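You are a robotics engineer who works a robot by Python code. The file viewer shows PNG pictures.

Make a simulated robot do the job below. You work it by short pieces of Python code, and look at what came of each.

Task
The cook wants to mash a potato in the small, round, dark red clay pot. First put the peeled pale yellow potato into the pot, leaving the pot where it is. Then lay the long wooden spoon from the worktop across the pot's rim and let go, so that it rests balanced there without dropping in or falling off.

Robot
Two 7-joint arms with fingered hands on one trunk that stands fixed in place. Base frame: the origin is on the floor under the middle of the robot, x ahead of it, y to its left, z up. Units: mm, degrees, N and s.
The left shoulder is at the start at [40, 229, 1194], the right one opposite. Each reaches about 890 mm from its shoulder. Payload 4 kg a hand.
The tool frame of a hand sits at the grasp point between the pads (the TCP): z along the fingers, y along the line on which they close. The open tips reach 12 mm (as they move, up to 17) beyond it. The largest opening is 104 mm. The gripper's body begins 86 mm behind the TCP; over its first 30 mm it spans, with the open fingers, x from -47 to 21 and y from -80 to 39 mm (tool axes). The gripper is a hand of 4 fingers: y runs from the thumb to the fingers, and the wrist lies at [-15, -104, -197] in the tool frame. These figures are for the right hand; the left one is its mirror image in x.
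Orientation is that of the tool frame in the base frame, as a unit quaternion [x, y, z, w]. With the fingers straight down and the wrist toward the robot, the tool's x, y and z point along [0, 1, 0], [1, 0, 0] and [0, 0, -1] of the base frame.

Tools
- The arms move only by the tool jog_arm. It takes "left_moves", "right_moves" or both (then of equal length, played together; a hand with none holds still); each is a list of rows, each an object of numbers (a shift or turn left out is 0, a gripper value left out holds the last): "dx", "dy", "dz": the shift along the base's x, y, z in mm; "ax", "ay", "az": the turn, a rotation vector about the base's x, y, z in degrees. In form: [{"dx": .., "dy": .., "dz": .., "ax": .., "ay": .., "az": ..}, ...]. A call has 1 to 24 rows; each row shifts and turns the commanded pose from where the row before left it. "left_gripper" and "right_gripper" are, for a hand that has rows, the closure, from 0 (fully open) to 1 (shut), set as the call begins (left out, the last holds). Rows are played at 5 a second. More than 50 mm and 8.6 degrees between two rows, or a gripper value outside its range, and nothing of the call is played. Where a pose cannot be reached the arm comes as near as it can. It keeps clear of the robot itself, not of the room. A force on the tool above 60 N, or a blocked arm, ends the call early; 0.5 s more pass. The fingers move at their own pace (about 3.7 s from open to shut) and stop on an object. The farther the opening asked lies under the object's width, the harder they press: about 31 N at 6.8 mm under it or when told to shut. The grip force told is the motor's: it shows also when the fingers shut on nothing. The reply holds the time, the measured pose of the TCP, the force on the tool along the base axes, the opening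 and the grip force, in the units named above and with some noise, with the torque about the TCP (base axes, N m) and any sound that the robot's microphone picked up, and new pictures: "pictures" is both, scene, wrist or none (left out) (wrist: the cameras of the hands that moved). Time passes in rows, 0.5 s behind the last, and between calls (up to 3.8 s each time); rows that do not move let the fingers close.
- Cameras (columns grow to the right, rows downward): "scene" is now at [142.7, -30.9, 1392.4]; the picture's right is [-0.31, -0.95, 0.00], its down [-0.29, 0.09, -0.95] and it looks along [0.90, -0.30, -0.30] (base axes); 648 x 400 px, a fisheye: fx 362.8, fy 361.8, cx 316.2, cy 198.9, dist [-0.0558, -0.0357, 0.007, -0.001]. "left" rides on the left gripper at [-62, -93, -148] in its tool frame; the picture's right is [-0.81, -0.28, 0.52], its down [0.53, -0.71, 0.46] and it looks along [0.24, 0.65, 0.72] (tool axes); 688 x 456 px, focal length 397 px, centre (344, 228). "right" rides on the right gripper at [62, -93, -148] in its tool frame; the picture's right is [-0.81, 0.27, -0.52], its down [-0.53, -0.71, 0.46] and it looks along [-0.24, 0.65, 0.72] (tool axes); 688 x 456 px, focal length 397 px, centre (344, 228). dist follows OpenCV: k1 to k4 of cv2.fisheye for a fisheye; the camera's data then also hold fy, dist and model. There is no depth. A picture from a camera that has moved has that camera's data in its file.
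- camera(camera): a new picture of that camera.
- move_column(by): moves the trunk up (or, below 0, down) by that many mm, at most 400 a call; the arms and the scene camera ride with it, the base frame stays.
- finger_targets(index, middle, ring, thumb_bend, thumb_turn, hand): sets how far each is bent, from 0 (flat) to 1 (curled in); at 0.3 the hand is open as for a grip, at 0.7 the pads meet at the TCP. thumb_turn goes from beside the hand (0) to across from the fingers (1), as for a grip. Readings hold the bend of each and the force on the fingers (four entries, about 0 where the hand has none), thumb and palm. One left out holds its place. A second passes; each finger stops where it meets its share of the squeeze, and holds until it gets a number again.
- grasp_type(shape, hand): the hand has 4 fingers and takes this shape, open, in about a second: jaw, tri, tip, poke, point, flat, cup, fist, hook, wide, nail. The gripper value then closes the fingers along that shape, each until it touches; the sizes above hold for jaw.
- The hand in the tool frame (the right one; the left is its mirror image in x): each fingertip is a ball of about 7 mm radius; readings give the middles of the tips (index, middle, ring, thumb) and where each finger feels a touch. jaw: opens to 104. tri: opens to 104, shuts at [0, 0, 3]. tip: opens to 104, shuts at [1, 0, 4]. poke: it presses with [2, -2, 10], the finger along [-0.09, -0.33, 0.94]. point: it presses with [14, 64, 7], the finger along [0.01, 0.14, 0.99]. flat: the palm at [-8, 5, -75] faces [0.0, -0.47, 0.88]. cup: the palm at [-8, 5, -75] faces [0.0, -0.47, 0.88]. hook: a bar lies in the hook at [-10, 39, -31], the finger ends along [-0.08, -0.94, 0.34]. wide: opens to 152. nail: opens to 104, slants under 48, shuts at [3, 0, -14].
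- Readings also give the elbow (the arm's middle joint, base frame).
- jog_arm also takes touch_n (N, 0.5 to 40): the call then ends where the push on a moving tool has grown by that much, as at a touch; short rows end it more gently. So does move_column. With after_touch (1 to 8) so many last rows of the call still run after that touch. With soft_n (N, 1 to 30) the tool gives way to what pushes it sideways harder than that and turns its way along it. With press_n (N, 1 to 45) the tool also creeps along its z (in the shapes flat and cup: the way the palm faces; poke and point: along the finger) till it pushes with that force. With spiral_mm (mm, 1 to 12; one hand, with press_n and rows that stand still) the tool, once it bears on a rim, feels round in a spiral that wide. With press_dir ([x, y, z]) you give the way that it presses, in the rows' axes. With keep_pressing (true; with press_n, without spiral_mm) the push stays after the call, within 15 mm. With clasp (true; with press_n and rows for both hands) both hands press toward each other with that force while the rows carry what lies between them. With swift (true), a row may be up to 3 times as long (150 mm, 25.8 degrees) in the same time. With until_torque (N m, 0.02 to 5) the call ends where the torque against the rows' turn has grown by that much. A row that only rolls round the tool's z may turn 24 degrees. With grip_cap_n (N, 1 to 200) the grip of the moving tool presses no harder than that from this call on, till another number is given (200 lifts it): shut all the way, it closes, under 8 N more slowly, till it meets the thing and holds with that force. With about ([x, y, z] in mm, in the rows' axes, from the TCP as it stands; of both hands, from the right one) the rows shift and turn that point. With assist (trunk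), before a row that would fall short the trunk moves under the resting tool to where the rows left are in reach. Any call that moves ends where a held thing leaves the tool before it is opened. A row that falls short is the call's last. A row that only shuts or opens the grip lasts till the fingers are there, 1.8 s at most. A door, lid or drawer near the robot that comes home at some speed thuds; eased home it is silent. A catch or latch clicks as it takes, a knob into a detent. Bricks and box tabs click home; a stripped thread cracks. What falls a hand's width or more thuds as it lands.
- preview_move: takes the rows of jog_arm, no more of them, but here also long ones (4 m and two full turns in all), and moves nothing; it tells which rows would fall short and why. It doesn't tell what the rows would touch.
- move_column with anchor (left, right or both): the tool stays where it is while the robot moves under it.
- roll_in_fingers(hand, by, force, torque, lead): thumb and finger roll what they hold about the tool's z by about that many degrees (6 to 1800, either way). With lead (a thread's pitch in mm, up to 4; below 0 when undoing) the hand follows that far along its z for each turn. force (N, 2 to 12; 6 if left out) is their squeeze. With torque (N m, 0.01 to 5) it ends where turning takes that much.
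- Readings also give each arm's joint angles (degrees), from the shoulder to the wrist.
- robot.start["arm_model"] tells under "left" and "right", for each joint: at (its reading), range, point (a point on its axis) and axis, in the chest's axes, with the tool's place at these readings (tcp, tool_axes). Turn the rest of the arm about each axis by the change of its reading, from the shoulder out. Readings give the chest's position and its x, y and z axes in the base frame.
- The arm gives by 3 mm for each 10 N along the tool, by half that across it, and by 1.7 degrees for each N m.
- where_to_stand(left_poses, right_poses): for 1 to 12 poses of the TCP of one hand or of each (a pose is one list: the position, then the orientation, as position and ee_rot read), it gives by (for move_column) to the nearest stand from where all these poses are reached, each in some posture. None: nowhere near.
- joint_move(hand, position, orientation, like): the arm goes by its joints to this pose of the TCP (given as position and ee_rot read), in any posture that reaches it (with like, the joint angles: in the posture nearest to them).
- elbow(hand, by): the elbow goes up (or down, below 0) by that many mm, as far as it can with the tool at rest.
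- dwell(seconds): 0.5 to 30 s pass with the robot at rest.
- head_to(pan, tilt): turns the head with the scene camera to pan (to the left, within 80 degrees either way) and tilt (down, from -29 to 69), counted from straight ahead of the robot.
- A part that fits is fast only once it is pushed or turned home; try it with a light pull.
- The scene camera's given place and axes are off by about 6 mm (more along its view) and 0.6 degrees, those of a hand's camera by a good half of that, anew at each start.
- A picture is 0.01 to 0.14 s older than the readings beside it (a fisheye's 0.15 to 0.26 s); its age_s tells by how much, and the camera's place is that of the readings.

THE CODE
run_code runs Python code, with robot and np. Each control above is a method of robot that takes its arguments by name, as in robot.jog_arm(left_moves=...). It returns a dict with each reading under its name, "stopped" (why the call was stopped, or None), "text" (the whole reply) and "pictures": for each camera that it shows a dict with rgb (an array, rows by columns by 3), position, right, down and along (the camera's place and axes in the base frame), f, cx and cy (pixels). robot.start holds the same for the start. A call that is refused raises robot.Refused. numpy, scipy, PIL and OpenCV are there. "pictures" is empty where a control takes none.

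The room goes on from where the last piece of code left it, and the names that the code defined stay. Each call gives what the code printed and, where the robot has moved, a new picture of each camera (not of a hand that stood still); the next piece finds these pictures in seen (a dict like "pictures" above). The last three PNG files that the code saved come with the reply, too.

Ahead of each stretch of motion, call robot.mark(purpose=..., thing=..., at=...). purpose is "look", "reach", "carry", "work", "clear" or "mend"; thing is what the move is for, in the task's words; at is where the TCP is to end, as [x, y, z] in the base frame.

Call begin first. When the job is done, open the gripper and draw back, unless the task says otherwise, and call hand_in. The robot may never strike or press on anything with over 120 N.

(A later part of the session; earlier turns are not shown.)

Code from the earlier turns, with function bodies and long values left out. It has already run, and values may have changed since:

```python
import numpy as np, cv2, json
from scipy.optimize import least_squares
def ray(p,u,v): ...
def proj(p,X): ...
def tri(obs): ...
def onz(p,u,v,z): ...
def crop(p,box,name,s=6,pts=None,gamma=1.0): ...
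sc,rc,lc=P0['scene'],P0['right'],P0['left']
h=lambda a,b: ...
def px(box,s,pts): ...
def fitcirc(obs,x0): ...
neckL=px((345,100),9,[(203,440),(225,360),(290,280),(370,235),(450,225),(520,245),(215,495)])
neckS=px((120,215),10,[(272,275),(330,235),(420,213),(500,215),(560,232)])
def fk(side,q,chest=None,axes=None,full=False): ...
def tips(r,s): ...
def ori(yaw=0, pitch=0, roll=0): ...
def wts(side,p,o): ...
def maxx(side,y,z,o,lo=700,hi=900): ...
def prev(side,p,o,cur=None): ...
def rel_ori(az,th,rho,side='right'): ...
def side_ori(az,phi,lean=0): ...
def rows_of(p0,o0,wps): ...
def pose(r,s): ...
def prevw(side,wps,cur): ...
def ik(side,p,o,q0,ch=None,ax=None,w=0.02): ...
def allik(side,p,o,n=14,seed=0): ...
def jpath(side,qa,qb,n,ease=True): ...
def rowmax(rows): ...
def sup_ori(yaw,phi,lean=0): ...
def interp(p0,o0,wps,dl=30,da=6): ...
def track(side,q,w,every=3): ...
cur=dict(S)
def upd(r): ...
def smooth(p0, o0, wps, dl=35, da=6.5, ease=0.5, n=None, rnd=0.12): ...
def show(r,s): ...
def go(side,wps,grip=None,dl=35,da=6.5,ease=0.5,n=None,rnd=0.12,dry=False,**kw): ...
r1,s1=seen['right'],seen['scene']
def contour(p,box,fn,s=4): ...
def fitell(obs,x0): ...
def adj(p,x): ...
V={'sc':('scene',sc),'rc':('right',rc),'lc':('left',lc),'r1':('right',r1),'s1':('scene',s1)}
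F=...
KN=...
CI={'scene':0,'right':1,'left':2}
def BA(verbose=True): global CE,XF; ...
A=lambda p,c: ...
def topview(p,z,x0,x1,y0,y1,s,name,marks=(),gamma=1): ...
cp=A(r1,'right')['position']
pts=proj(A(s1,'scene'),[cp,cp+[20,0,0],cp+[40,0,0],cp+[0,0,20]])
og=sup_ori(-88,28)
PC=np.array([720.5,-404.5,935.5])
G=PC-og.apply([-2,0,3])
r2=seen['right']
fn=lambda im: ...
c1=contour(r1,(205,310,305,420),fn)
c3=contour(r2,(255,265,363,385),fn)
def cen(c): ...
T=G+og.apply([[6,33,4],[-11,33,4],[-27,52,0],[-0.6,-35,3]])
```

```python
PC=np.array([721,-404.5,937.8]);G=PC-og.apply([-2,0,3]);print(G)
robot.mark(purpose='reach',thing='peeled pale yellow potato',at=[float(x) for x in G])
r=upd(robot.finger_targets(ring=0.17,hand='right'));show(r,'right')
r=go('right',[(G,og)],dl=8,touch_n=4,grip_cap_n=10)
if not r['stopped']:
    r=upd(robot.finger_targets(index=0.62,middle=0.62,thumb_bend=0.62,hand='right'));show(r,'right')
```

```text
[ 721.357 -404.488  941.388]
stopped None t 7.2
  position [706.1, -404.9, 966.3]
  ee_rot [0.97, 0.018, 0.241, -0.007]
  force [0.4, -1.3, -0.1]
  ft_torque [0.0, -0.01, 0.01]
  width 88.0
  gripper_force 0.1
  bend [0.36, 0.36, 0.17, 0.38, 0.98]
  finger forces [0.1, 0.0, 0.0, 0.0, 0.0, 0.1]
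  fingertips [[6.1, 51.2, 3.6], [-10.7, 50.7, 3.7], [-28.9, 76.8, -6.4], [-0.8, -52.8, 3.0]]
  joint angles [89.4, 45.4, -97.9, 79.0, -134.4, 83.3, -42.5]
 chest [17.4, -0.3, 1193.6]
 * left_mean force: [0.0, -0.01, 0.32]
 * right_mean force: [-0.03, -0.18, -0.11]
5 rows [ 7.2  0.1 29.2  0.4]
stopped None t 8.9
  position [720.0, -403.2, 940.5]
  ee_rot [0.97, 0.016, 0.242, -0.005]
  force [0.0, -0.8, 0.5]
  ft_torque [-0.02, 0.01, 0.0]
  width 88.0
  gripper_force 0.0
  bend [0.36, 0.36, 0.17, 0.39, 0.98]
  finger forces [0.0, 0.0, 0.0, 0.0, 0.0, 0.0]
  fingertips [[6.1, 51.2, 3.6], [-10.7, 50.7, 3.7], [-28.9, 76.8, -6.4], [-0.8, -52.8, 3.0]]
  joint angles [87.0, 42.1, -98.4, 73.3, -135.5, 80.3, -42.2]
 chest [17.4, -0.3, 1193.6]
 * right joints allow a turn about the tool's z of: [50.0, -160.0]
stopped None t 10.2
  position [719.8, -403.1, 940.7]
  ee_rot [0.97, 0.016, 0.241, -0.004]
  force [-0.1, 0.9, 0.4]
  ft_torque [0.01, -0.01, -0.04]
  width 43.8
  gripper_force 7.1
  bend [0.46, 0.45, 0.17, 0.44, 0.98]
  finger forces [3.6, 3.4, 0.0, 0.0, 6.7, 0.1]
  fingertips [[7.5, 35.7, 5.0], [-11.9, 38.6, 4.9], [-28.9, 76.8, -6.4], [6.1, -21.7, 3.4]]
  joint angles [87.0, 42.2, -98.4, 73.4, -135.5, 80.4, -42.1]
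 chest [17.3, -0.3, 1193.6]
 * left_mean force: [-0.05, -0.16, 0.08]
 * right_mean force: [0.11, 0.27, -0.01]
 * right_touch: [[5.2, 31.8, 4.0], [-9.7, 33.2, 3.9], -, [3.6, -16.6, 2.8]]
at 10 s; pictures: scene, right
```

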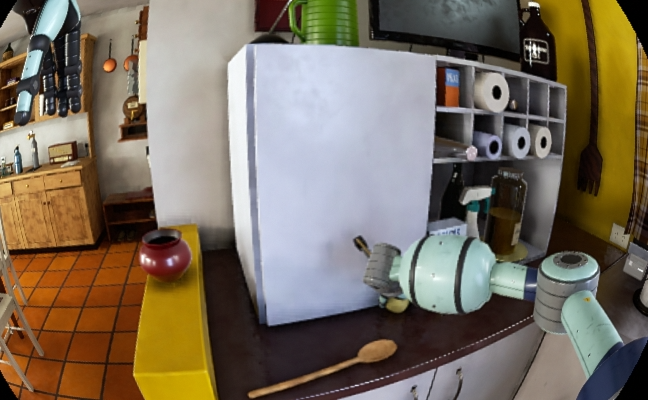

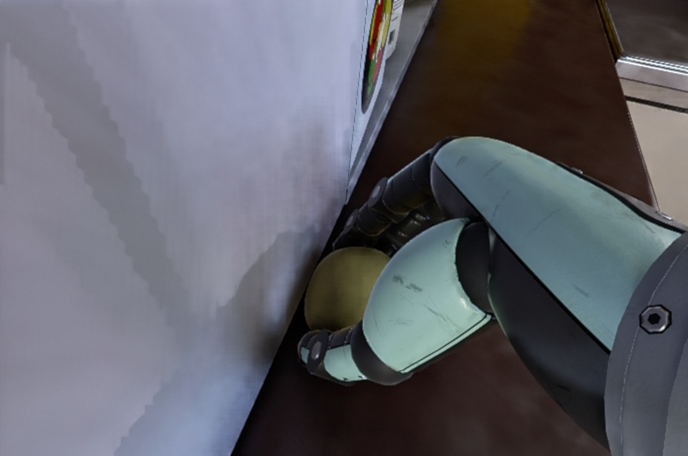

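```python
crop(seen['right'],(270,190,440,400),'a.png',5,gamma=.55)
crop(seen['scene'],(350,270,430,330),'b.png',12,gamma=.7)
POT=XF['pot'].copy()
orl=rel_ori(20.6,20,-74)
wps=[([690,-395,1000],sup_ori(-85,32)),([660,-200,1100],rel_ori(0,40,-74)),([740,10,1160],rel_ori(17,25,-74)),([790,50,1160],orl)]
w=go('right',wps,dry=True,dl=36,rnd=0.08)
for p,o in w[::2]: print(np.round(p),'cam',np.round(p+o.apply([62,-93,-148])),'ring',np.round(p+o.apply([-29,77,-6])))
```

```text
21 rows [ 34.1   4.3 571.6  61.4]
every row is in reach
right fingertips at the last pose, as now bent (base frame): [[824.0, 33.0, 1166.0], [820.0, 23.0, 1150.0], [839.0, -16.0, 1142.0], [777.0, 67.0, 1163.0]]
[ 713. -401.  955.] cam [ 691. -309. 1114.] ring [ 688. -479.  946.]
[ 697. -389.  988.] cam [ 665. -300. 1148.] ring [ 676. -468.  978.]
[ 684. -356. 1020.] cam [ 638. -275. 1180.] ring [ 670. -436. 1006.]
[ 676. -301. 1048.] cam [ 613. -236. 1210.] ring [ 672. -381. 1029.]
[ 666. -242. 1078.] cam [ 589. -195. 1240.] ring [ 674. -321. 1055.]
[ 670. -180. 1105.] cam [ 578. -150. 1263.] ring [ 688. -257. 1079.]
[ 691. -118. 1123.] cam [ 585.  -99. 1274.] ring [ 718. -192. 1098.]
[ 713.  -60. 1140.] cam [ 596.  -51. 1283.] ring [ 748. -131. 1116.]
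[ 736.   -9. 1154.] cam [ 609.  -11. 1289.] ring [ 776.  -77. 1132.]
[ 763.   28. 1160.] cam [ 629.   17. 1287.] ring [ 808.  -38. 1139.]
[ 790.   50. 1160.] cam [ 651.   33. 1281.] ring [ 839.  -14. 1141.]
at 10 s; pictures: scene, a.png, b.png
```

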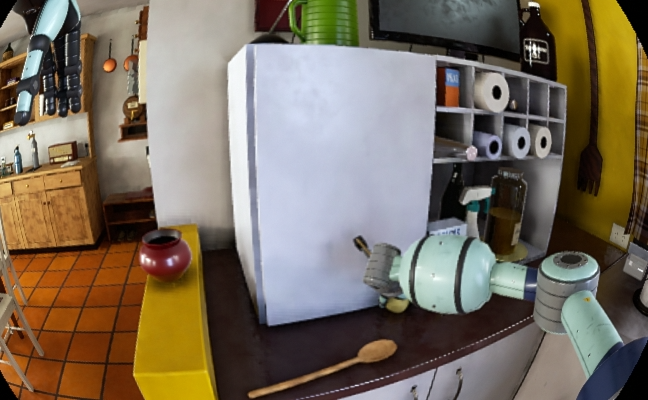

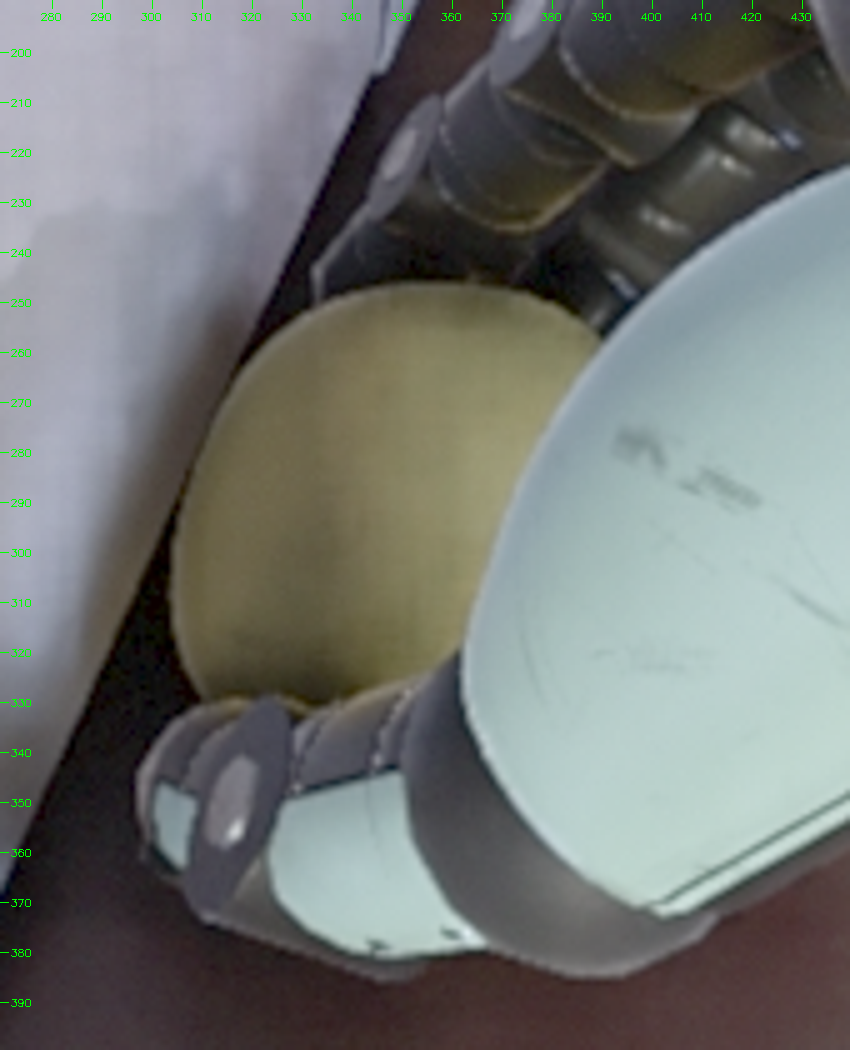

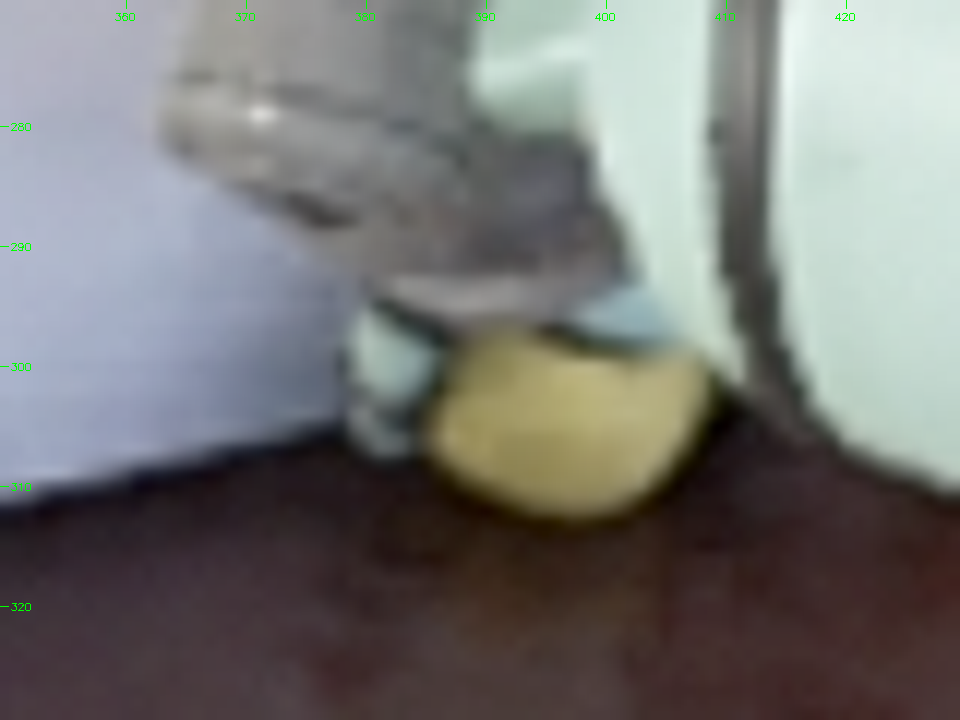

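```python
robot.mark(purpose='carry',thing='peeled pale yellow potato',at=[858.,82.,1118.])
r=go('right',[([688,-398,990],sup_ori(-87,30))],dl=16)
ok=(not r['stopped']) and r['right_width']>40 and min(r['right_finger forces'][:2])>1.5
print(ok)
if ok:
    wps=[([630,-200,1100],rel_ori(0,42,-74)),([690,20,1160],rel_ori(19,25,-74)),([785,55,1160],orl)]
    w=go('right',wps,dry=True,dl=36,rnd=0.08)
    cl=min(np.hypot(max(0,745-q[0]),max(0,q[1]+105)) for p,o in w for q in p+o.apply([[-29,77,-6],[7,45,0],[0,8,25]]))
    print('clearance',cl)
    if cl>35: r=go('right',wps,dl=36,rnd=0.08)
```

```text
5 rows [14.6  0.6 58.9  2.4]
stopped None t 11.7
  position [688.1, -399.1, 989.7]
  ee_rot [0.965, 0.023, 0.259, -0.007]
  force [0.3, -0.2, -0.7]
  ft_torque [0.03, 0.0, 0.0]
  width 43.8
  gripper_force 7.2
  bend [0.46, 0.45, 0.17, 0.44, 0.98]
  finger forces [4.1, 3.4, 0.0, 0.0, 6.6, 0.0]
  fingertips [[7.5, 35.7, 5.0], [-11.9, 38.6, 4.9], [-28.9, 76.8, -6.4], [6.1, -21.7, 3.4]]
  joint angles [92.4, 48.8, -99.0, 86.6, -134.9, 85.5, -39.6]
 chest [17.4, -0.6, 1193.4]
 * right_touch: [[4.0, 31.7, 4.6], [-9.5, 34.3, 4.7], -, [4.4, -16.7, 3.0]]
 * right joints allow a turn about the tool's z of: [100.0, -140.0]
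True
20 rows [ 35.7   4.2 561.   60.3]
every row is in reach
right fingertips at the last pose, as now bent (base frame): [[819.0, 39.0, 1166.0], [816.0, 29.0, 1150.0], [834.0, -9.0, 1142.0], [772.0, 73.0, 1162.0]]
clearance 30.1188605529116
at 12 s; pictures: scene, right
```

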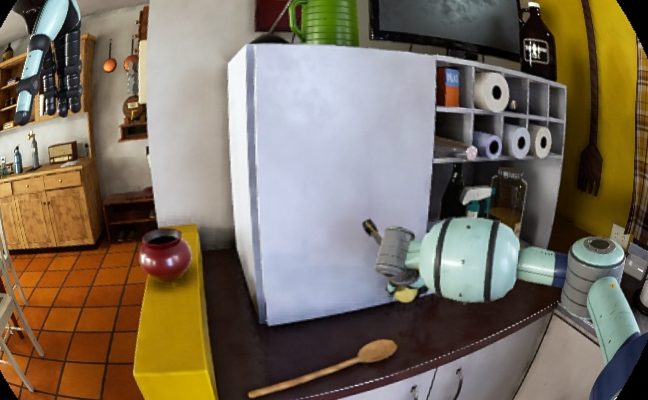

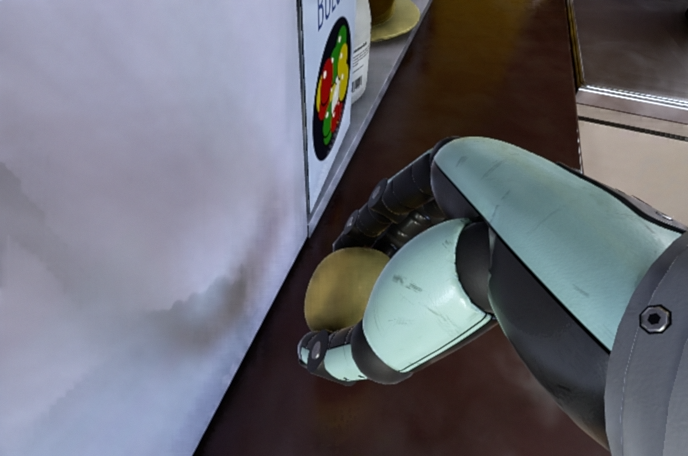

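```python
cl=[round(min(np.hypot(max(0,745-q[0]),max(0,q[1]+105)) for q in p+o.apply([[-29,77,-6],[7,45,0],[0,8,25]]))) for p,o in w];print(cl)
if min(cl[3:])>35: r=go('right',wps,dl=36,rnd=0.08)
```

```text
[48, 52, 57, 63, 68, 73, 79, 82, 80, 73, 62, 51, 40, 30, 42, 60, 74, 83, 90, 96]
at 12 s; pictures: none, as the robot has not moved
```

```python
wps=[([630,-200,1100],rel_ori(0,42,-74)),([665,15,1160],rel_ori(19,27,-74)),([785,55,1160],orl)]
w=go('right',wps,dry=True,dl=36,rnd=0.08)
cl=[round(min(np.hypot(max(0,745-q[0]),max(0,q[1]+105)) for q in p+o.apply([[-29,77,-6],[7,45,0],[0,8,25]]))) for p,o in w];print(cl)
if min(cl)>40: r=go('right',wps,dl=36,rnd=0.08)
```

```text
21 rows [ 34.9   4.2 574.7  60.8]
every row is in reach
right fingertips at the last pose, as now bent (base frame): [[819.0, 39.0, 1166.0], [816.0, 29.0, 1150.0], [834.0, -10.0, 1143.0], [772.0, 73.0, 1163.0]]
[47, 52, 57, 62, 67, 72, 78, 82, 83, 79, 72, 65, 58, 49, 49, 57, 68, 77, 85, 91, 96]
21 rows [ 34.9   4.2 574.7  60.8]
stopped None t 16.4
  position [786.8, 54.2, 1162.8]
  ee_rot [0.768, 0.382, 0.47, -0.208]
  force [-0.8, -0.3, -1.3]
  ft_torque [0.02, -0.02, 0.02]
  width 43.5
  gripper_force 6.7
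  bend [0.46, 0.45, 0.17, 0.44, 0.98]
  finger forces [4.0, 3.5, 0.0, 0.1, 6.6, 0.0]
  fingertips [[7.5, 35.7, 5.0], [-11.9, 38.6, 4.9], [-28.9, 76.8, -6.4], [6.1, -21.7, 3.4]]
  joint angles [95.0, 12.4, -89.2, 70.7, -147.8, 52.8, -40.7]
 chest [17.8, 1.0, 1194.7]
 * right_touch: [[4.0, 32.1, 4.7], [-10.0, 33.9, 3.6], -, [4.0, -16.3, 3.2]]
 * right joints allow a turn about the tool's z of: [60.0, -20.0]
at 16 s; pictures: scene, right
```

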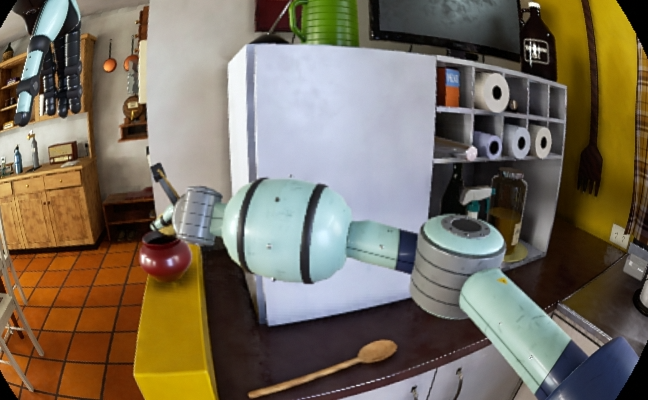

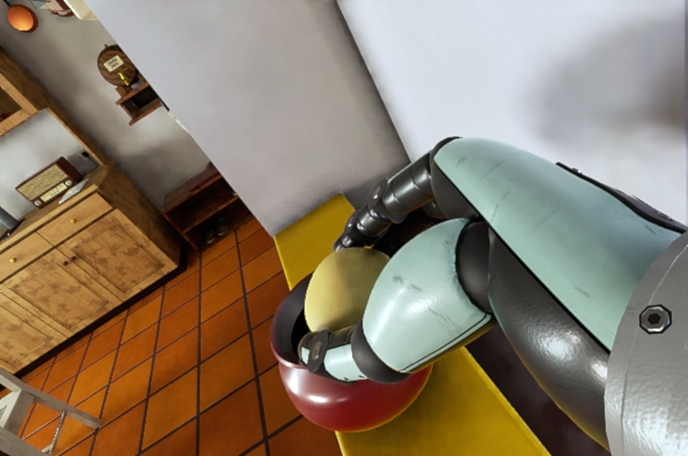

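```python
r3,s3=seen['right'],seen['scene'];st3=dict(cur)
l3=robot.camera(camera='left')['pictures']['left'];print(l3['position'])
t=np.linspace(0,2*np.pi,37)[:-1]
circ=lambda c,r:np.c_[c[0]+r*np.cos(t),c[1]+r*np.sin(t),np.full_like(t,c[2])]
crop(r3,(250,180,460,450),'a.png',4,np.r_[proj(A(r3,'right'),circ(POT,44)),proj(A(r3,'right'),XF['yBR'])],gamma=.6)
crop(l3,(345,100,505,240),'b.png',7,np.r_[proj(A(l3,'left'),circ(POT,44)),proj(A(l3,'left'),tips(cur,'right'))],gamma=.6)
crop(rc,(170,0,280,60),'c.png',8,proj(A(rc,'right'),circ(POT,44)),gamma=.7)
print(proj(A(l3,'left'),tips(cur,'right')))
```

```text
[ 348.4   48.2 1547.8]
[[394.595 108.61 ]
 [405.653 113.474]
 [424.755  94.84 ]
 [386.785 142.041]]
at 16 s; pictures: a.png, b.png, c.png
```

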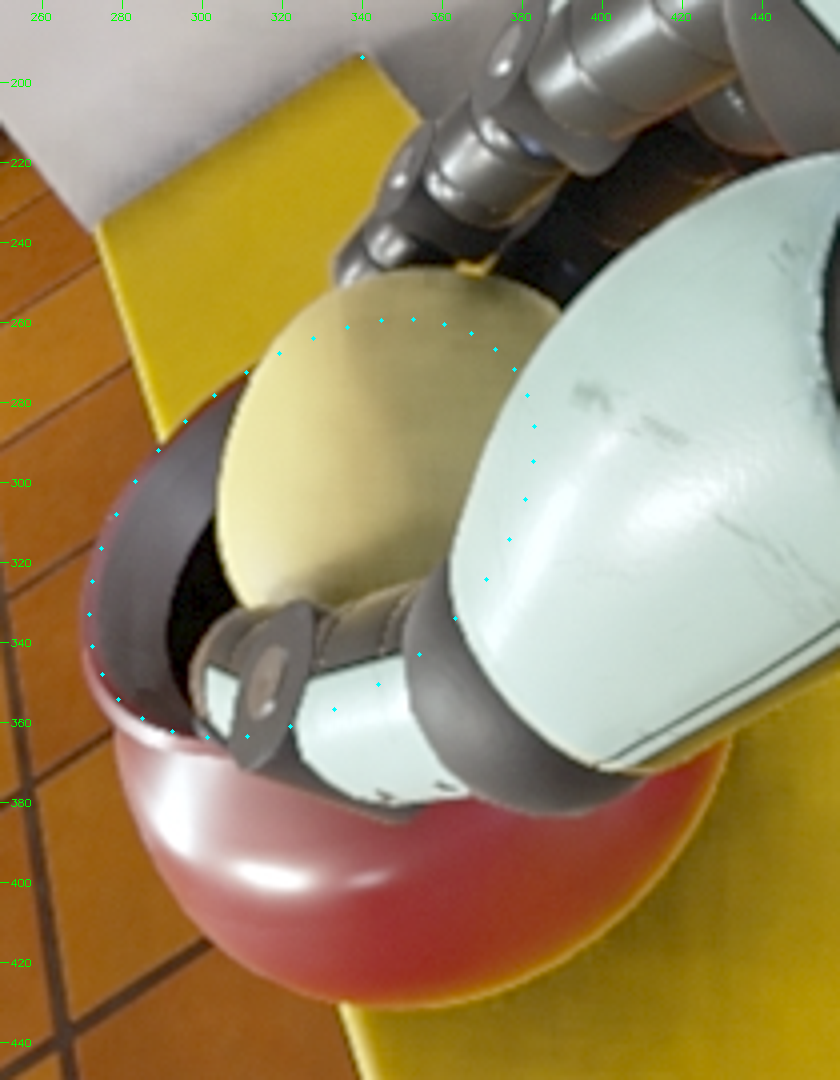

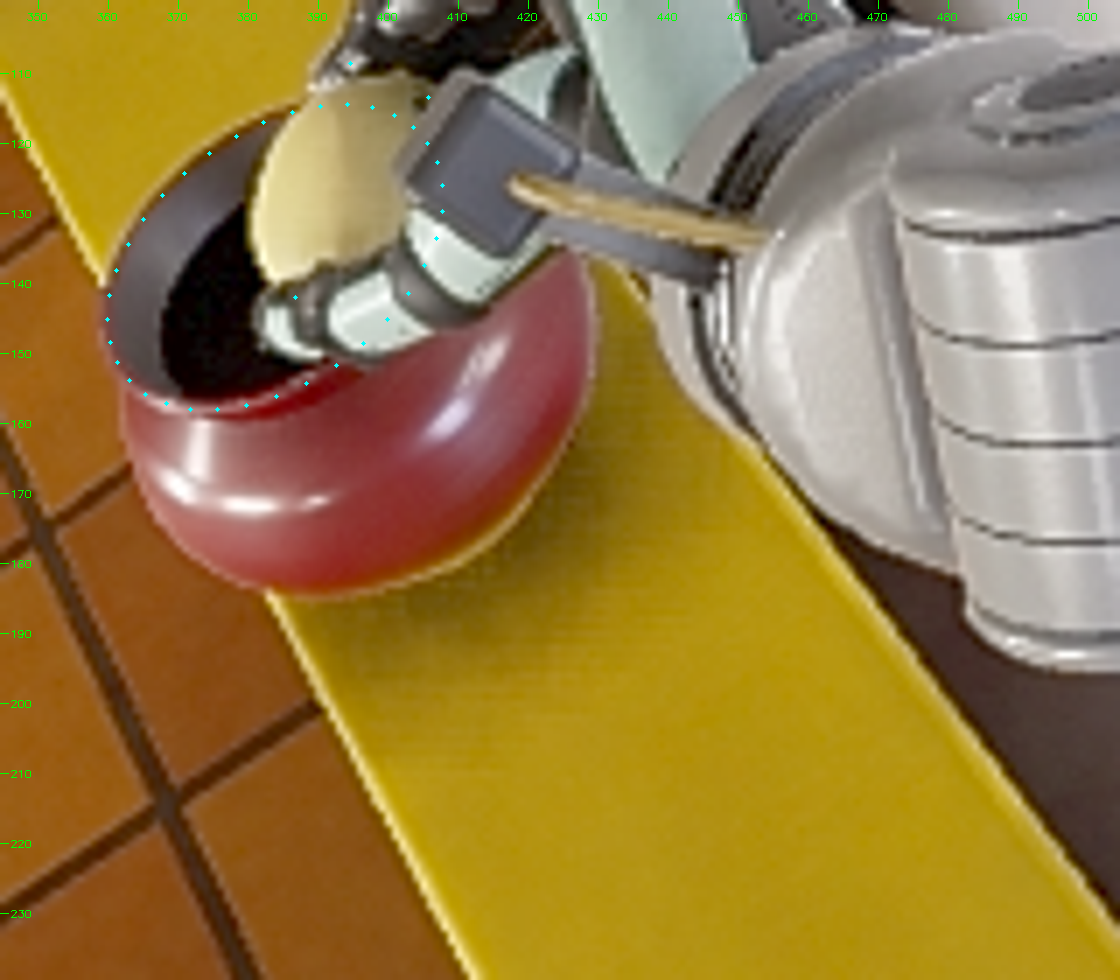

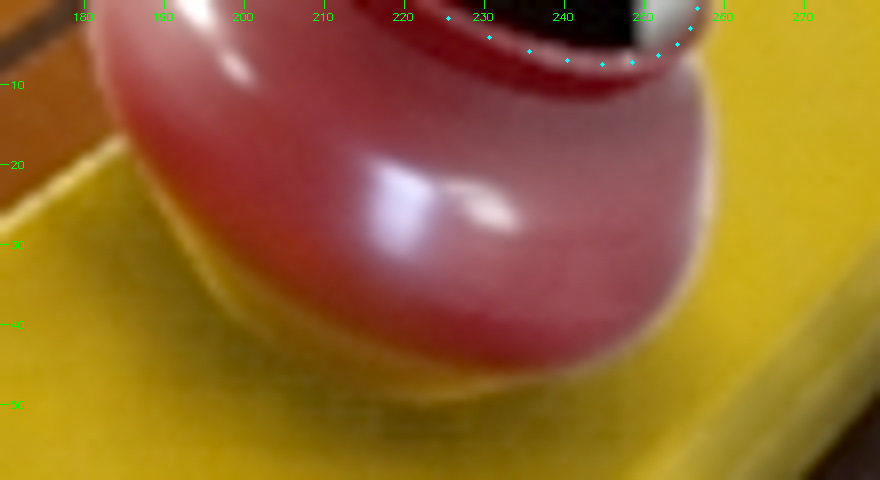

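```python
V['r3']=('right',r3);V['l3']=('left',l3)
F['yBR']['r3']=(340.5,191.8);F['yBL']={'r3':(273.3,235.5),'lc':h(677,198)}
KN+=[('l3',tips(st3,'right')[3],(386.3,144.3)),('l3',tips(st3,'right')[0],(394.5,110))]
CIRC={'lip':{'r3':px((250,180),4,[(245,381),(200,412),(160,452),(120,510),(97,580),(93,630),(103,672),(135,712),(175,731)]),
             'lc':px((345,100),9,[(445,141),(500,152),(540,195),(552,250),(350,160),(250,215),(175,298),(140,380),(140,445),(175,503),(260,522),(380,485),(480,400)]),
             'sc':px((120,215),10,[(228,240),(265,193),(350,162),(460,149),(555,158),(597,195),(560,240),(480,275),(380,290),(280,283)]),
             'rc':px((170,0),8,[(450,5),(520,38),(600,56),(660,46),(692,8)])},
      'neck':{'r3':px((250,180),4,[(213,510),(185,560),(168,620),(172,665),(190,705)]),'lc':neckL,'sc':neckS}}
def BA(verbose=True):
    names=[n for n in F if n!='pot'];X0=[tri([(V[v][1],*uv) for v,uv in F[n].items()])[0] for n in names]
    sig=np.r_[3.5,3.5,6,.4,.4,.4,2,2,3.5,.22,.22,.22,2,2,3.5,.22,.22,.22]
    def f(x):
        C={v:adj(p,x[6*CI[c]:6*CI[c]+6]) for v,(c,p) in V.items()};X=dict(zip(names,x[24:].reshape(-1,3)));res=list(x[:18]/sig)
        for n in names:
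            for v,uv in F[n].items(): res+=list((proj(C[v],X[n])[0]-uv)/0.8)
        for v,P,uv in KN: res+=list((proj(C[v],P)[0]-uv)/2.0)
        res+=[(X['cabL'][2]-X['cabR'][2])/1.5,(X['shelfR'][2]-X['cabR'][2])/2,(X['yFL'][2]-X['yFR'][2])/1.5,(X['yBL'][2]-X['yBR'][2])/1.5,(X['yBR'][2]-X['yFR'][2])/2,(X['cabL'][0]-X['cabR'][0])/2]
        for nm,(z,rr) in (('lip',x[20:22]),('neck',x[22:24])):
            for v,pts in CIRC[nm].items():
                for q in pts:
                    P=onz(C[v],*q,z);a=np.arctan2(P[1]-x[19],P[0]-x[18])+np.array([0,.01])
                    u=proj(C[v],np.c_[x[18]+rr*np.cos(a),x[19]+rr*np.sin(a),[z,z]]);tt=u[1]-u[0];tt/=np.linalg.norm(tt);d=q-u[0]
                    res.append((tt[0]*d[1]-tt[1]*d[0])/0.8)
        return np.array(res)
    s=least_squares(f,np.r_[np.zeros(18),861,76,1103,43,1088,36,np.ravel(X0)],loss='soft_l1',max_nfev=30,x_scale='jac')
    global CE,XF,PP
    CE={c:s.x[6*i:6*i+6] for c,i in CI.items()};XF=dict(zip(names,s.x[24:].reshape(-1,3)));PP=s.x[18:24]
    sd=np.sqrt(np.diag(np.linalg.inv(s.jac.T@s.jac)))
    print(CE,np.std(s.fun));print('pot',PP,sd[18:24])
    if verbose:
        for n,e in zip(names,sd[24:].reshape(-1,3)): print(n,np.round(XF[n],1),np.round(e,1))
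BA()
p,o=pose(cur,'right')
oo,d=ray(A(r3,'right'),355.5,297);oo=o.inv().apply(oo-p);d=o.inv().apply(d);print([oo+d*(z-oo[2])/d[2] for z in (0,2,4)])
```

```text
{'scene': array([ 3.481,  1.325,  1.521,  0.35 , -0.269,  0.164]), 'right': array([-0.553, -0.194, -3.401,  0.112,  0.128,  0.117]), 'left': array([ 2.087,  1.595, -0.795, -0.091,  0.046,  0.021])} 0.5817719105219114
pot [ 856.225   75.983 1107.296   42.318 1093.773   35.307] [3.361 1.072 2.773 0.482 2.981 0.628]
hend [553.7 -51.4 926.6] [2.9 1.2 5. ]
cabL [ 745.2 -124.6  924.3] [2.2 1.3 2.9]
yFL [ 539.3  123.2 1012.2] [2.4 1.6 3.7]
yFR [ 541.4    7.6 1011.5] [2.4 1.2 3.8]
yBR [1167.2    8.4 1012.1] [7.5 1.4 4.1]
stip [ 614.6 -355.1  909.9] [ 8.4  5.7 10.3]
sneck [ 591.9 -262.9  923.1] [6.8 3.5 8.9]
cc [530.7  -0.7 925.6] [2.8 1.3 6.1]
cabR [ 744.  -484.7  923.4] [1.  2.1 2.8]
shelfR [  745.1 -1021.5   922.2] [2.  7.9 3.4]
boxTL [ 745.1 -488.4 1094.5] [2.  4.1 2.7]
boxBR [ 756.5 -622.3  934. ] [1.8 4.7 4.2]
potato [ 720.4 -402.5  939.6] [0.8 1.4 2.9]
yBL [1168.2  126.1 1012.3] [8.  2.  4.4]
[array([-4.802,  4.588,  0.   ]), array([-5.723,  5.938,  2.   ]), array([-6.644,  7.288,  4.   ])]
at 16 s; pictures: none, as the robot has not moved
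```

```python
def tool_pt(u,v,x):
    oo,d=ray(A(r3,'right'),u,v);p,o=pose(st3,'right');oo=o.inv().apply(oo-p);d=o.inv().apply(d);return oo+d*(x-oo[0])/d[0]
print('DIP',tool_pt(349.5,224,16),'PIP',tool_pt(375,196,18),'IP',tool_pt(316,350,15),'tMCP',tool_pt(366,360,5))
def seg(a,b,ra,rb,n=6): return [(np.array(a)+(np.array(b,float)-a)*s,ra+(rb-ra)*s) for s in np.linspace(0,1,n)]
def handmodel(op=0):
    H=[]
    for x0,x1,yt in((7.5,12,35.7+op),(-11.9,-13,38.6+op)):
        H+=seg([x0,yt,5],[x0,yt+6,-11],7,9.5)+seg([x0,yt+6,-11],[x0,yt+9,-32],9.5,10.5)+seg([x0,yt+9,-32],[x1,30,-68],10.5,12)
    H+=seg([-29,77,-6],[-33,62,-40],7,10)+seg([-33,62,-40],[-36,28,-66],10,12)+seg([-36,28,-66],[-32,-40,-110],12,16)
    H+=seg([6,-21.7-op,3.4],[5,-32-op,-16],8.5,11)+seg([5,-32-op,-16],[3,-40,-50],11,14)
    return np.array([a for a,b in H]),np.array([b for a,b in H])
prof=np.array([[44.3,-1],[41,-7],[37.5,-14],[47,-26],[55,-37],[58,-50]]);prof=np.array([prof[i]+(prof[i+1]-prof[i])*s for i in range(5) for s in (0,.33,.66)])
def clear(p,o,op=0):
    Hc,Hr=handmodel(op);W=p+o.apply(Hc);rz=np.c_[np.hypot(W[:,0]-PP[0],W[:,1]-PP[1]),W[:,2]-PP[2]]
    d=np.linalg.norm(rz[:,None]-prof[None],axis=2).min(1)-Hr-2.2;return d.min(),Hc[d.argmin()]
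pt=np.array([-4,7,2.]);SH=np.array([59.5,-228,1194.])
for th in (20,26,30,34):
  for rho in (-30,-45,-55,-65,-75):
    o=rel_ori(21,th,rho)
    for hz in np.arange(40,-20,-1):
        p=np.array([PP[0],PP[1],PP[2]+hz])-o.apply(pt)
        if min(clear(p,o)[0],clear(p,o,6)[0])<3: break
    print(th,rho,hz+1,clear(p,o)[1],'wrist dist',round(np.linalg.norm(p+o.apply([-15,-104,-197])-SH),1))
```

```text
DIP [ 16.     28.254 -14.63 ] PIP [ 18.     28.087 -38.414] IP [ 15.    -39.264 -24.631] tMCP [  5.    -42.365 -42.614]
20 -30 25 [  5.2  -29.94 -12.12] wrist dist 637.8
20 -45 19 [  5.4  -27.88  -8.24] wrist dist 638.3
20 -55 14 [  5.4  -27.88  -8.24] wrist dist 638.7
20 -65 12 [-11.9  39.8   1.8] wrist dist 639.1
20 -75 17 [-11.9  42.2  -4.6] wrist dist 639.5
26 -30 23 [  5.4  -27.88  -8.24] wrist dist 647.6
26 -45 17 [  5.6  -25.82  -4.36] wrist dist 648.2
26 -55 12 [  5.6  -25.82  -4.36] wrist dist 648.5
26 -65 14 [-11.9  39.8   1.8] wrist dist 649.2
26 -75 19 [-11.9  42.2  -4.6] wrist dist 649.9
30 -30 21 [  5.6  -25.82  -4.36] wrist dist 655.7
30 -45 16 [  5.6  -25.82  -4.36] wrist dist 656.3
30 -55 11 [-11.9  38.6   5. ] wrist dist 656.6
30 -65 15 [-11.9  39.8   1.8] wrist dist 657.5
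30 -75 20 [-11.9  41.   -1.4] wrist dist 658.5
34 -30 19 [  5.6  -25.82  -4.36] wrist dist 664.8
34 -45 14 [  5.8  -23.76  -0.48] wrist dist 665.5
34 -55 12 [-11.9  38.6   5. ] wrist dist 666.1
34 -65 17 [-11.9  38.6   5. ] wrist dist 667.2
34 -75 21 [-11.9  41.   -1.4] wrist dist 668.3
at 16 s; pictures: none, as the robot has not moved
```

```python
orl=rel_ori(21,26,-59)
tcp=lambda hz,dx=0,dy=0:np.array([PP[0]+dx,PP[1]+dy,PP[2]+hz])-orl.apply(pt)
tx=prevw('right',[(tcp(42,-15,-5),orl),(tcp(28),orl),(tcp(10),orl)],cur);print(tx)
if 'every row' in tx:
    robot.mark(purpose='carry',thing='peeled pale yellow potato',at=[float(x) for x in tcp(11)])
    r=go('right',[(tcp(42,-15,-5),orl),(tcp(28),orl)],dl=12,da=3)
    l4=robot.camera(camera='left')['pictures']['left']
```

```text
every row is in reach
right fingertips at the last pose, as now bent (base frame): [[884.0, 71.0, 1127.0], [882.0, 57.0, 1114.0], [904.0, 20.0, 1116.0], [833.0, 98.0, 1116.0]]
10 rows [ 8.9  2.7 74.7 16.5]
stopped None t 19.1
  position [848.7, 82.9, 1138.5]
  ee_rot [0.772, 0.483, 0.393, -0.13]
  force [0.6, -0.5, -1.3]
  ft_torque [0.0, -0.01, 0.0]
  width 43.5
  gripper_force 7.0
  bend [0.46, 0.45, 0.17, 0.44, 0.98]
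  finger forces [4.0, 3.4, 0.1, 0.0, 6.7, 0.1]
  fingertips [[7.5, 35.7, 5.0], [-11.9, 38.6, 4.9], [-28.9, 76.8, -6.4], [6.1, -21.7, 3.4]]
  joint angles [95.6, -6.7, -91.8, 30.9, -128.0, 38.2, -78.4]
 chest [17.5, 0.9, 1194.7]
 * right_touch: [[3.4, 32.4, 4.9], [-9.1, 33.9, 4.2], -, [4.0, -17.0, 3.9]]
 * right joints allow a turn about the tool's z of: [0.0, 0.0]
at 19 s; pictures: scene, right
```

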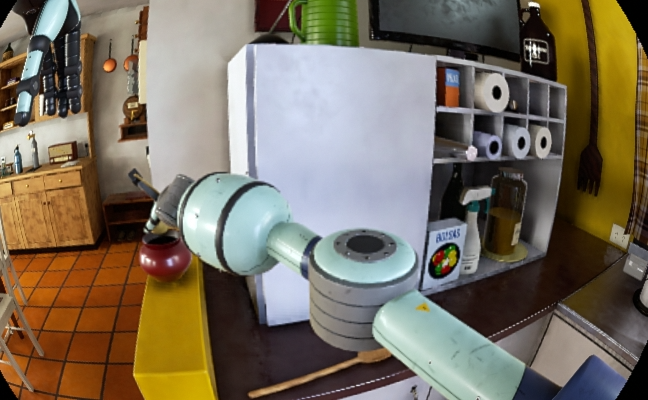

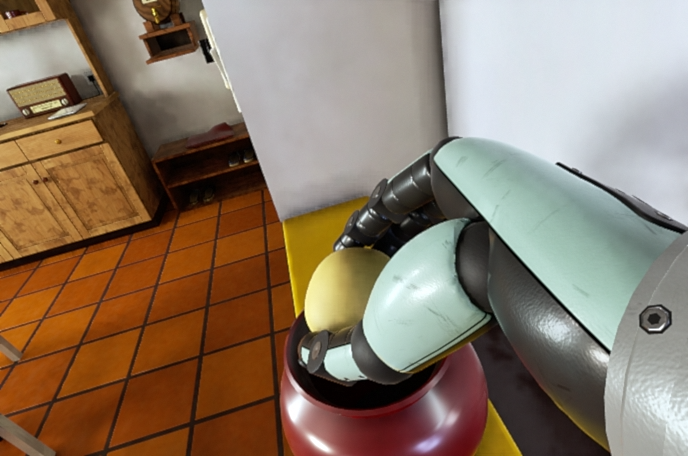

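```python
r4,s4=seen['right'],seen['scene'];st4=dict(cur)
crop(r4,(265,230,500,456),'a.png',4,proj(A(r4,'right'),circ(PP[:3],PP[3])),gamma=.55)
p,o=pose(cur,'right')
crop(l4,(335,70,445,190),'b.png',7,np.r_[proj(A(l4,'left'),tips(cur,'right')),proj(A(l4,'left'),p+o.apply(pt))],gamma=.6)
crop(s4,(120,195,210,285),'c.png',9,np.r_[proj(A(s4,'scene'),tips(cur,'right')),proj(A(s4,'scene'),p+o.apply(pt))],gamma=.6)
print(p+o.apply(pt))
```

```text
[ 854.694   77.988 1135.509]
at 19 s; pictures: a.png, b.png, c.png
```

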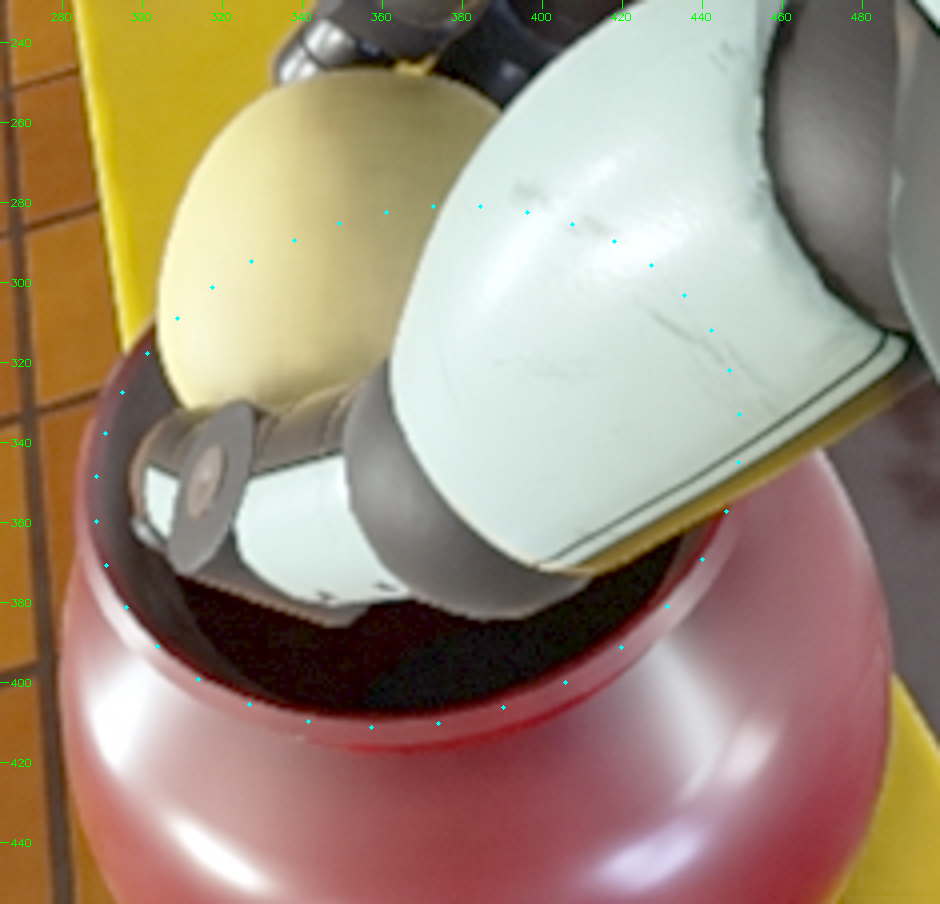

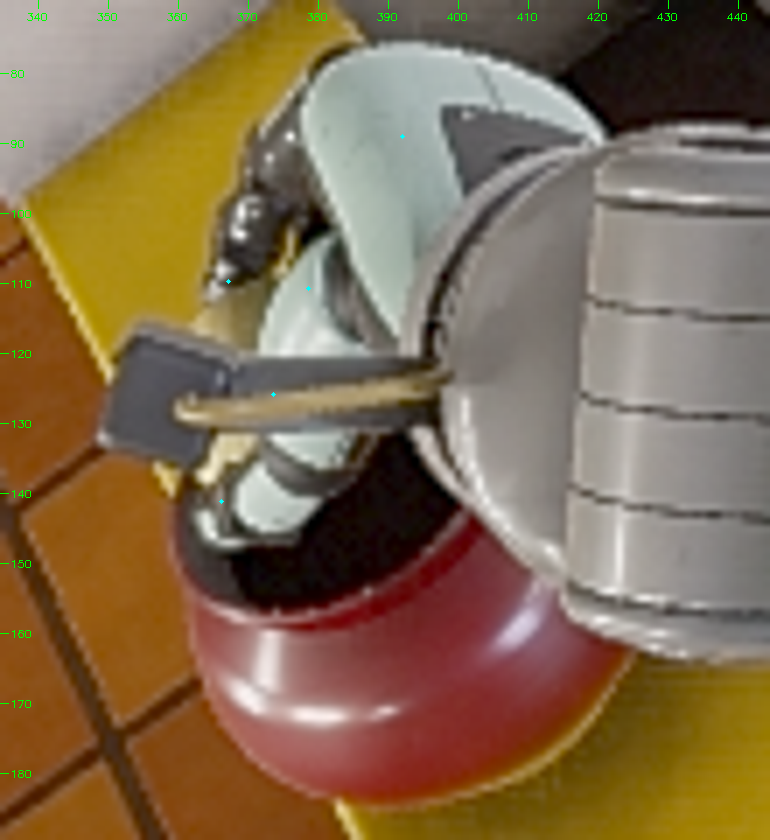

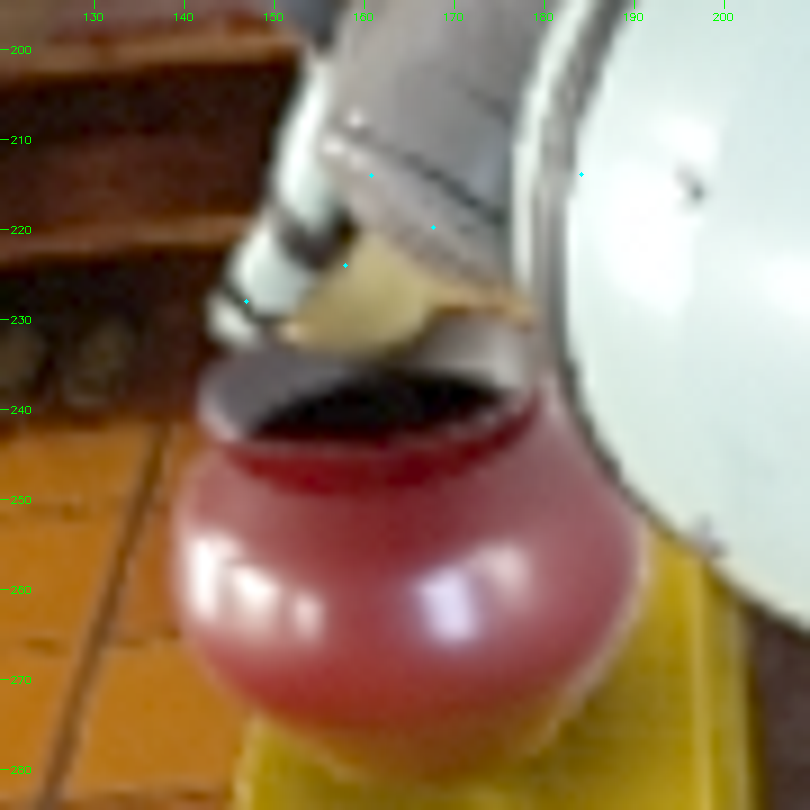

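```python
V['r4']=('right',r4)
CIRC['lip']['r4']=px((265,230),4,[(150,335),(115,378),(92,440),(87,500),(103,560),(150,635),(230,690),(370,718),(500,702),(620,641),(700,540)])
F['yBL']['r4']=(282,221.5)
BA(False)
for hz in (14,12,10,8): print(hz,clear(tcp(hz),orl),clear(tcp(hz),orl,6))
r=go('right',[(tcp(11),orl)],dl=3.5,ease=0.3,touch_n=2)
p,o=pose(cur,'right');print(p+o.apply(pt),clear(p,o))
```

```text
{'scene': array([ 3.694,  0.872,  1.524,  0.245, -0.3  ,  0.12 ]), 'right': array([-0.719,  0.275, -2.378,  0.116,  0.096,  0.154]), 'left': array([ 1.653,  1.549, -1.276, -0.114,  0.014,  0.014])} 0.6439377608351438
pot [ 859.919   76.916 1104.566   42.918 1090.6     35.847] [1.621 0.477 1.356 0.362 1.529 0.604]
14 (np.float64(8.21053944063459), array([-11.9,  38.6,   5. ])) (np.float64(5.962770064626654), array([-11.9,  44.6,   5. ]))
12 (np.float64(6.780946036191422), array([-11.9,  38.6,   5. ])) (np.float64(4.135256572530369), array([-11.9,  44.6,   5. ]))
10 (np.float64(5.48517581813143), array([-11.9,  38.6,   5. ])) (np.float64(2.364970370809025), array([-11.9,  44.6,   5. ]))
8 (np.float64(4.32492606123781), array([-11.9,  39.8,   1.8])) (np.float64(0.6827127601770799), array([-11.9,  44.6,   5. ]))
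7 rows [ 3.4  0.1 20.6  0.7]
stopped None t 20.9
  position [851.6, 78.9, 1120.8]
  ee_rot [0.773, 0.478, 0.396, -0.133]
  force [0.7, -1.3, -1.0]
  ft_torque [0.02, 0.03, -0.01]
  width 43.5
  gripper_force 7.0
  bend [0.46, 0.45, 0.17, 0.44, 0.98]
  finger forces [4.1, 3.4, 0.0, 0.0, 6.7, 0.0]
  fingertips [[7.5, 35.7, 5.0], [-11.9, 38.6, 4.9], [-28.9, 76.8, -6.4], [6.1, -21.7, 3.4]]
  joint angles [94.0, -6.5, -92.8, 30.9, -129.8, 36.9, -75.8]
 chest [17.5, 0.8, 1194.7]
 * right_touch: [[4.4, 31.9, 5.2], [-10.0, 33.6, 4.1], -, [3.4, -17.5, 3.2]]
 * right hand out of reach, approached as far as the arm can: row 7 (row 7: the arm is stretched; short by 4.0 mm and 0.0 degrees)
 * right joints allow a turn about the tool's z of: [0.0, -40.0]
[ 857.558   73.979 1117.752] (np.float64(7.402774850452942), array([-11.9,  38.6,   5. ]))
at 21 s; pictures: scene, right
```

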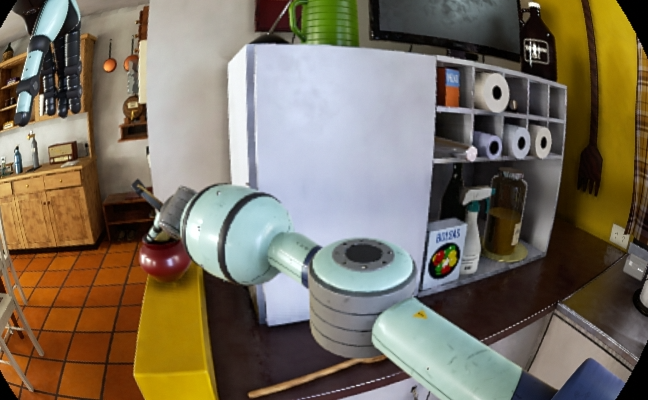

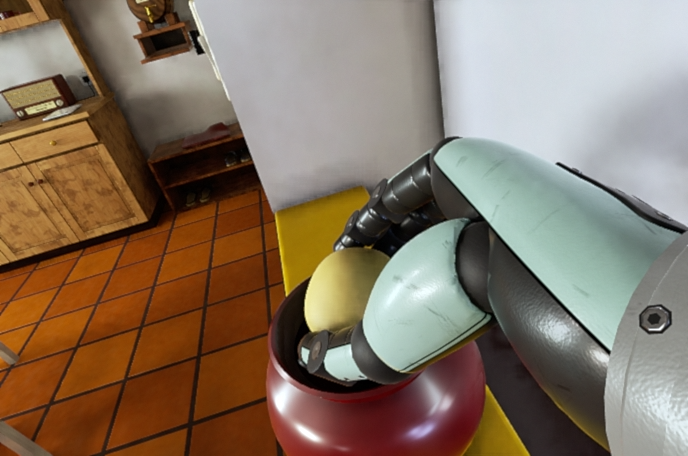

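```python
r5,s5=seen['right'],seen['scene']
crop(r5,(255,230,500,456),'a.png',4,proj(A(r5,'right'),circ(PP[:3],PP[3])),gamma=.5)
crop(s5,(120,195,210,285),'c.png',9,gamma=.6)
def clear2(p,o,op):
    Hc,Hr=handmodel(op);W=p+o.apply(Hc);rz=np.c_[np.hypot(W[:,0]-PP[0],W[:,1]-PP[1]),W[:,2]-PP[2]]
    d=np.linalg.norm(rz[:,None]-prof[None],axis=2).min(1)-Hr-2.2;return np.round([d[:18].min(),d[18:36].min(),d[36:54].min(),d[54:].min()],1)
print(clear2(p,o,0),clear2(p,o,6))
for th,rho in((24,-59),(24,-55),(22,-59),(22,-62)):
    oo=rel_ori(21,th,rho)
    for hz in (10,8,6):
        pp_=np.array([PP[0]-2,PP[1],PP[2]+hz])-oo.apply(pt)
        print(th,rho,hz,clear2(pp_,oo,0),clear2(pp_,oo,6),round(np.linalg.norm(pp_+oo.apply([-15,-104,-197])-SH),1))
print(np.linalg.norm(p+o.apply([-15,-104,-197])-SH))
```

```text
[21.6  7.4 24.4 10.2] [19.8  4.9 24.4  6.1]
24 -59 10 [20.4  7.1 21.4  5.9] [18.5  3.9 21.4  1.9] 646.9
24 -59 8 [18.8  5.8 20.6  4.1] [16.7  2.3 20.6  0.2] 646.9
24 -59 6 [17.3  4.5 19.7  2.3] [14.9  0.8 19.7 -1.5] 646.9
24 -55 10 [21.4  8.2 23.4  4.2] [19.8  5.6 23.4  0.2] 646.7
24 -55 8 [19.8  7.  22.3  2.4] [18.   3.9 22.3 -1.6] 646.7
24 -55 6 [18.3  5.9 21.3  0.6] [16.3  2.3 21.3 -3.3] 646.7
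22 -59 10 [21.3  7.5 21.7  5.2] [19.5  4.5 21.7  1.4] 643.7
22 -59 8 [19.7  6.2 20.8  3.4] [17.7  2.8 20.8 -0.4] 643.7
22 -59 6 [18.2  4.9 19.9  1.5] [16.   1.3 19.9 -2.1] 643.6
22 -62 10 [20.4  6.6 20.4  6.5] [18.4  3.2 20.4  2.8] 643.8
22 -62 8 [18.9  5.1 19.5  4.7] [16.6  1.6 19.5  1.1] 643.8
22 -62 6 [17.4  3.7 18.7  2.9] [14.9  0.3 18.7 -0.7] 643.8
649.9837401442669
at 21 s; pictures: a.png, c.png
```

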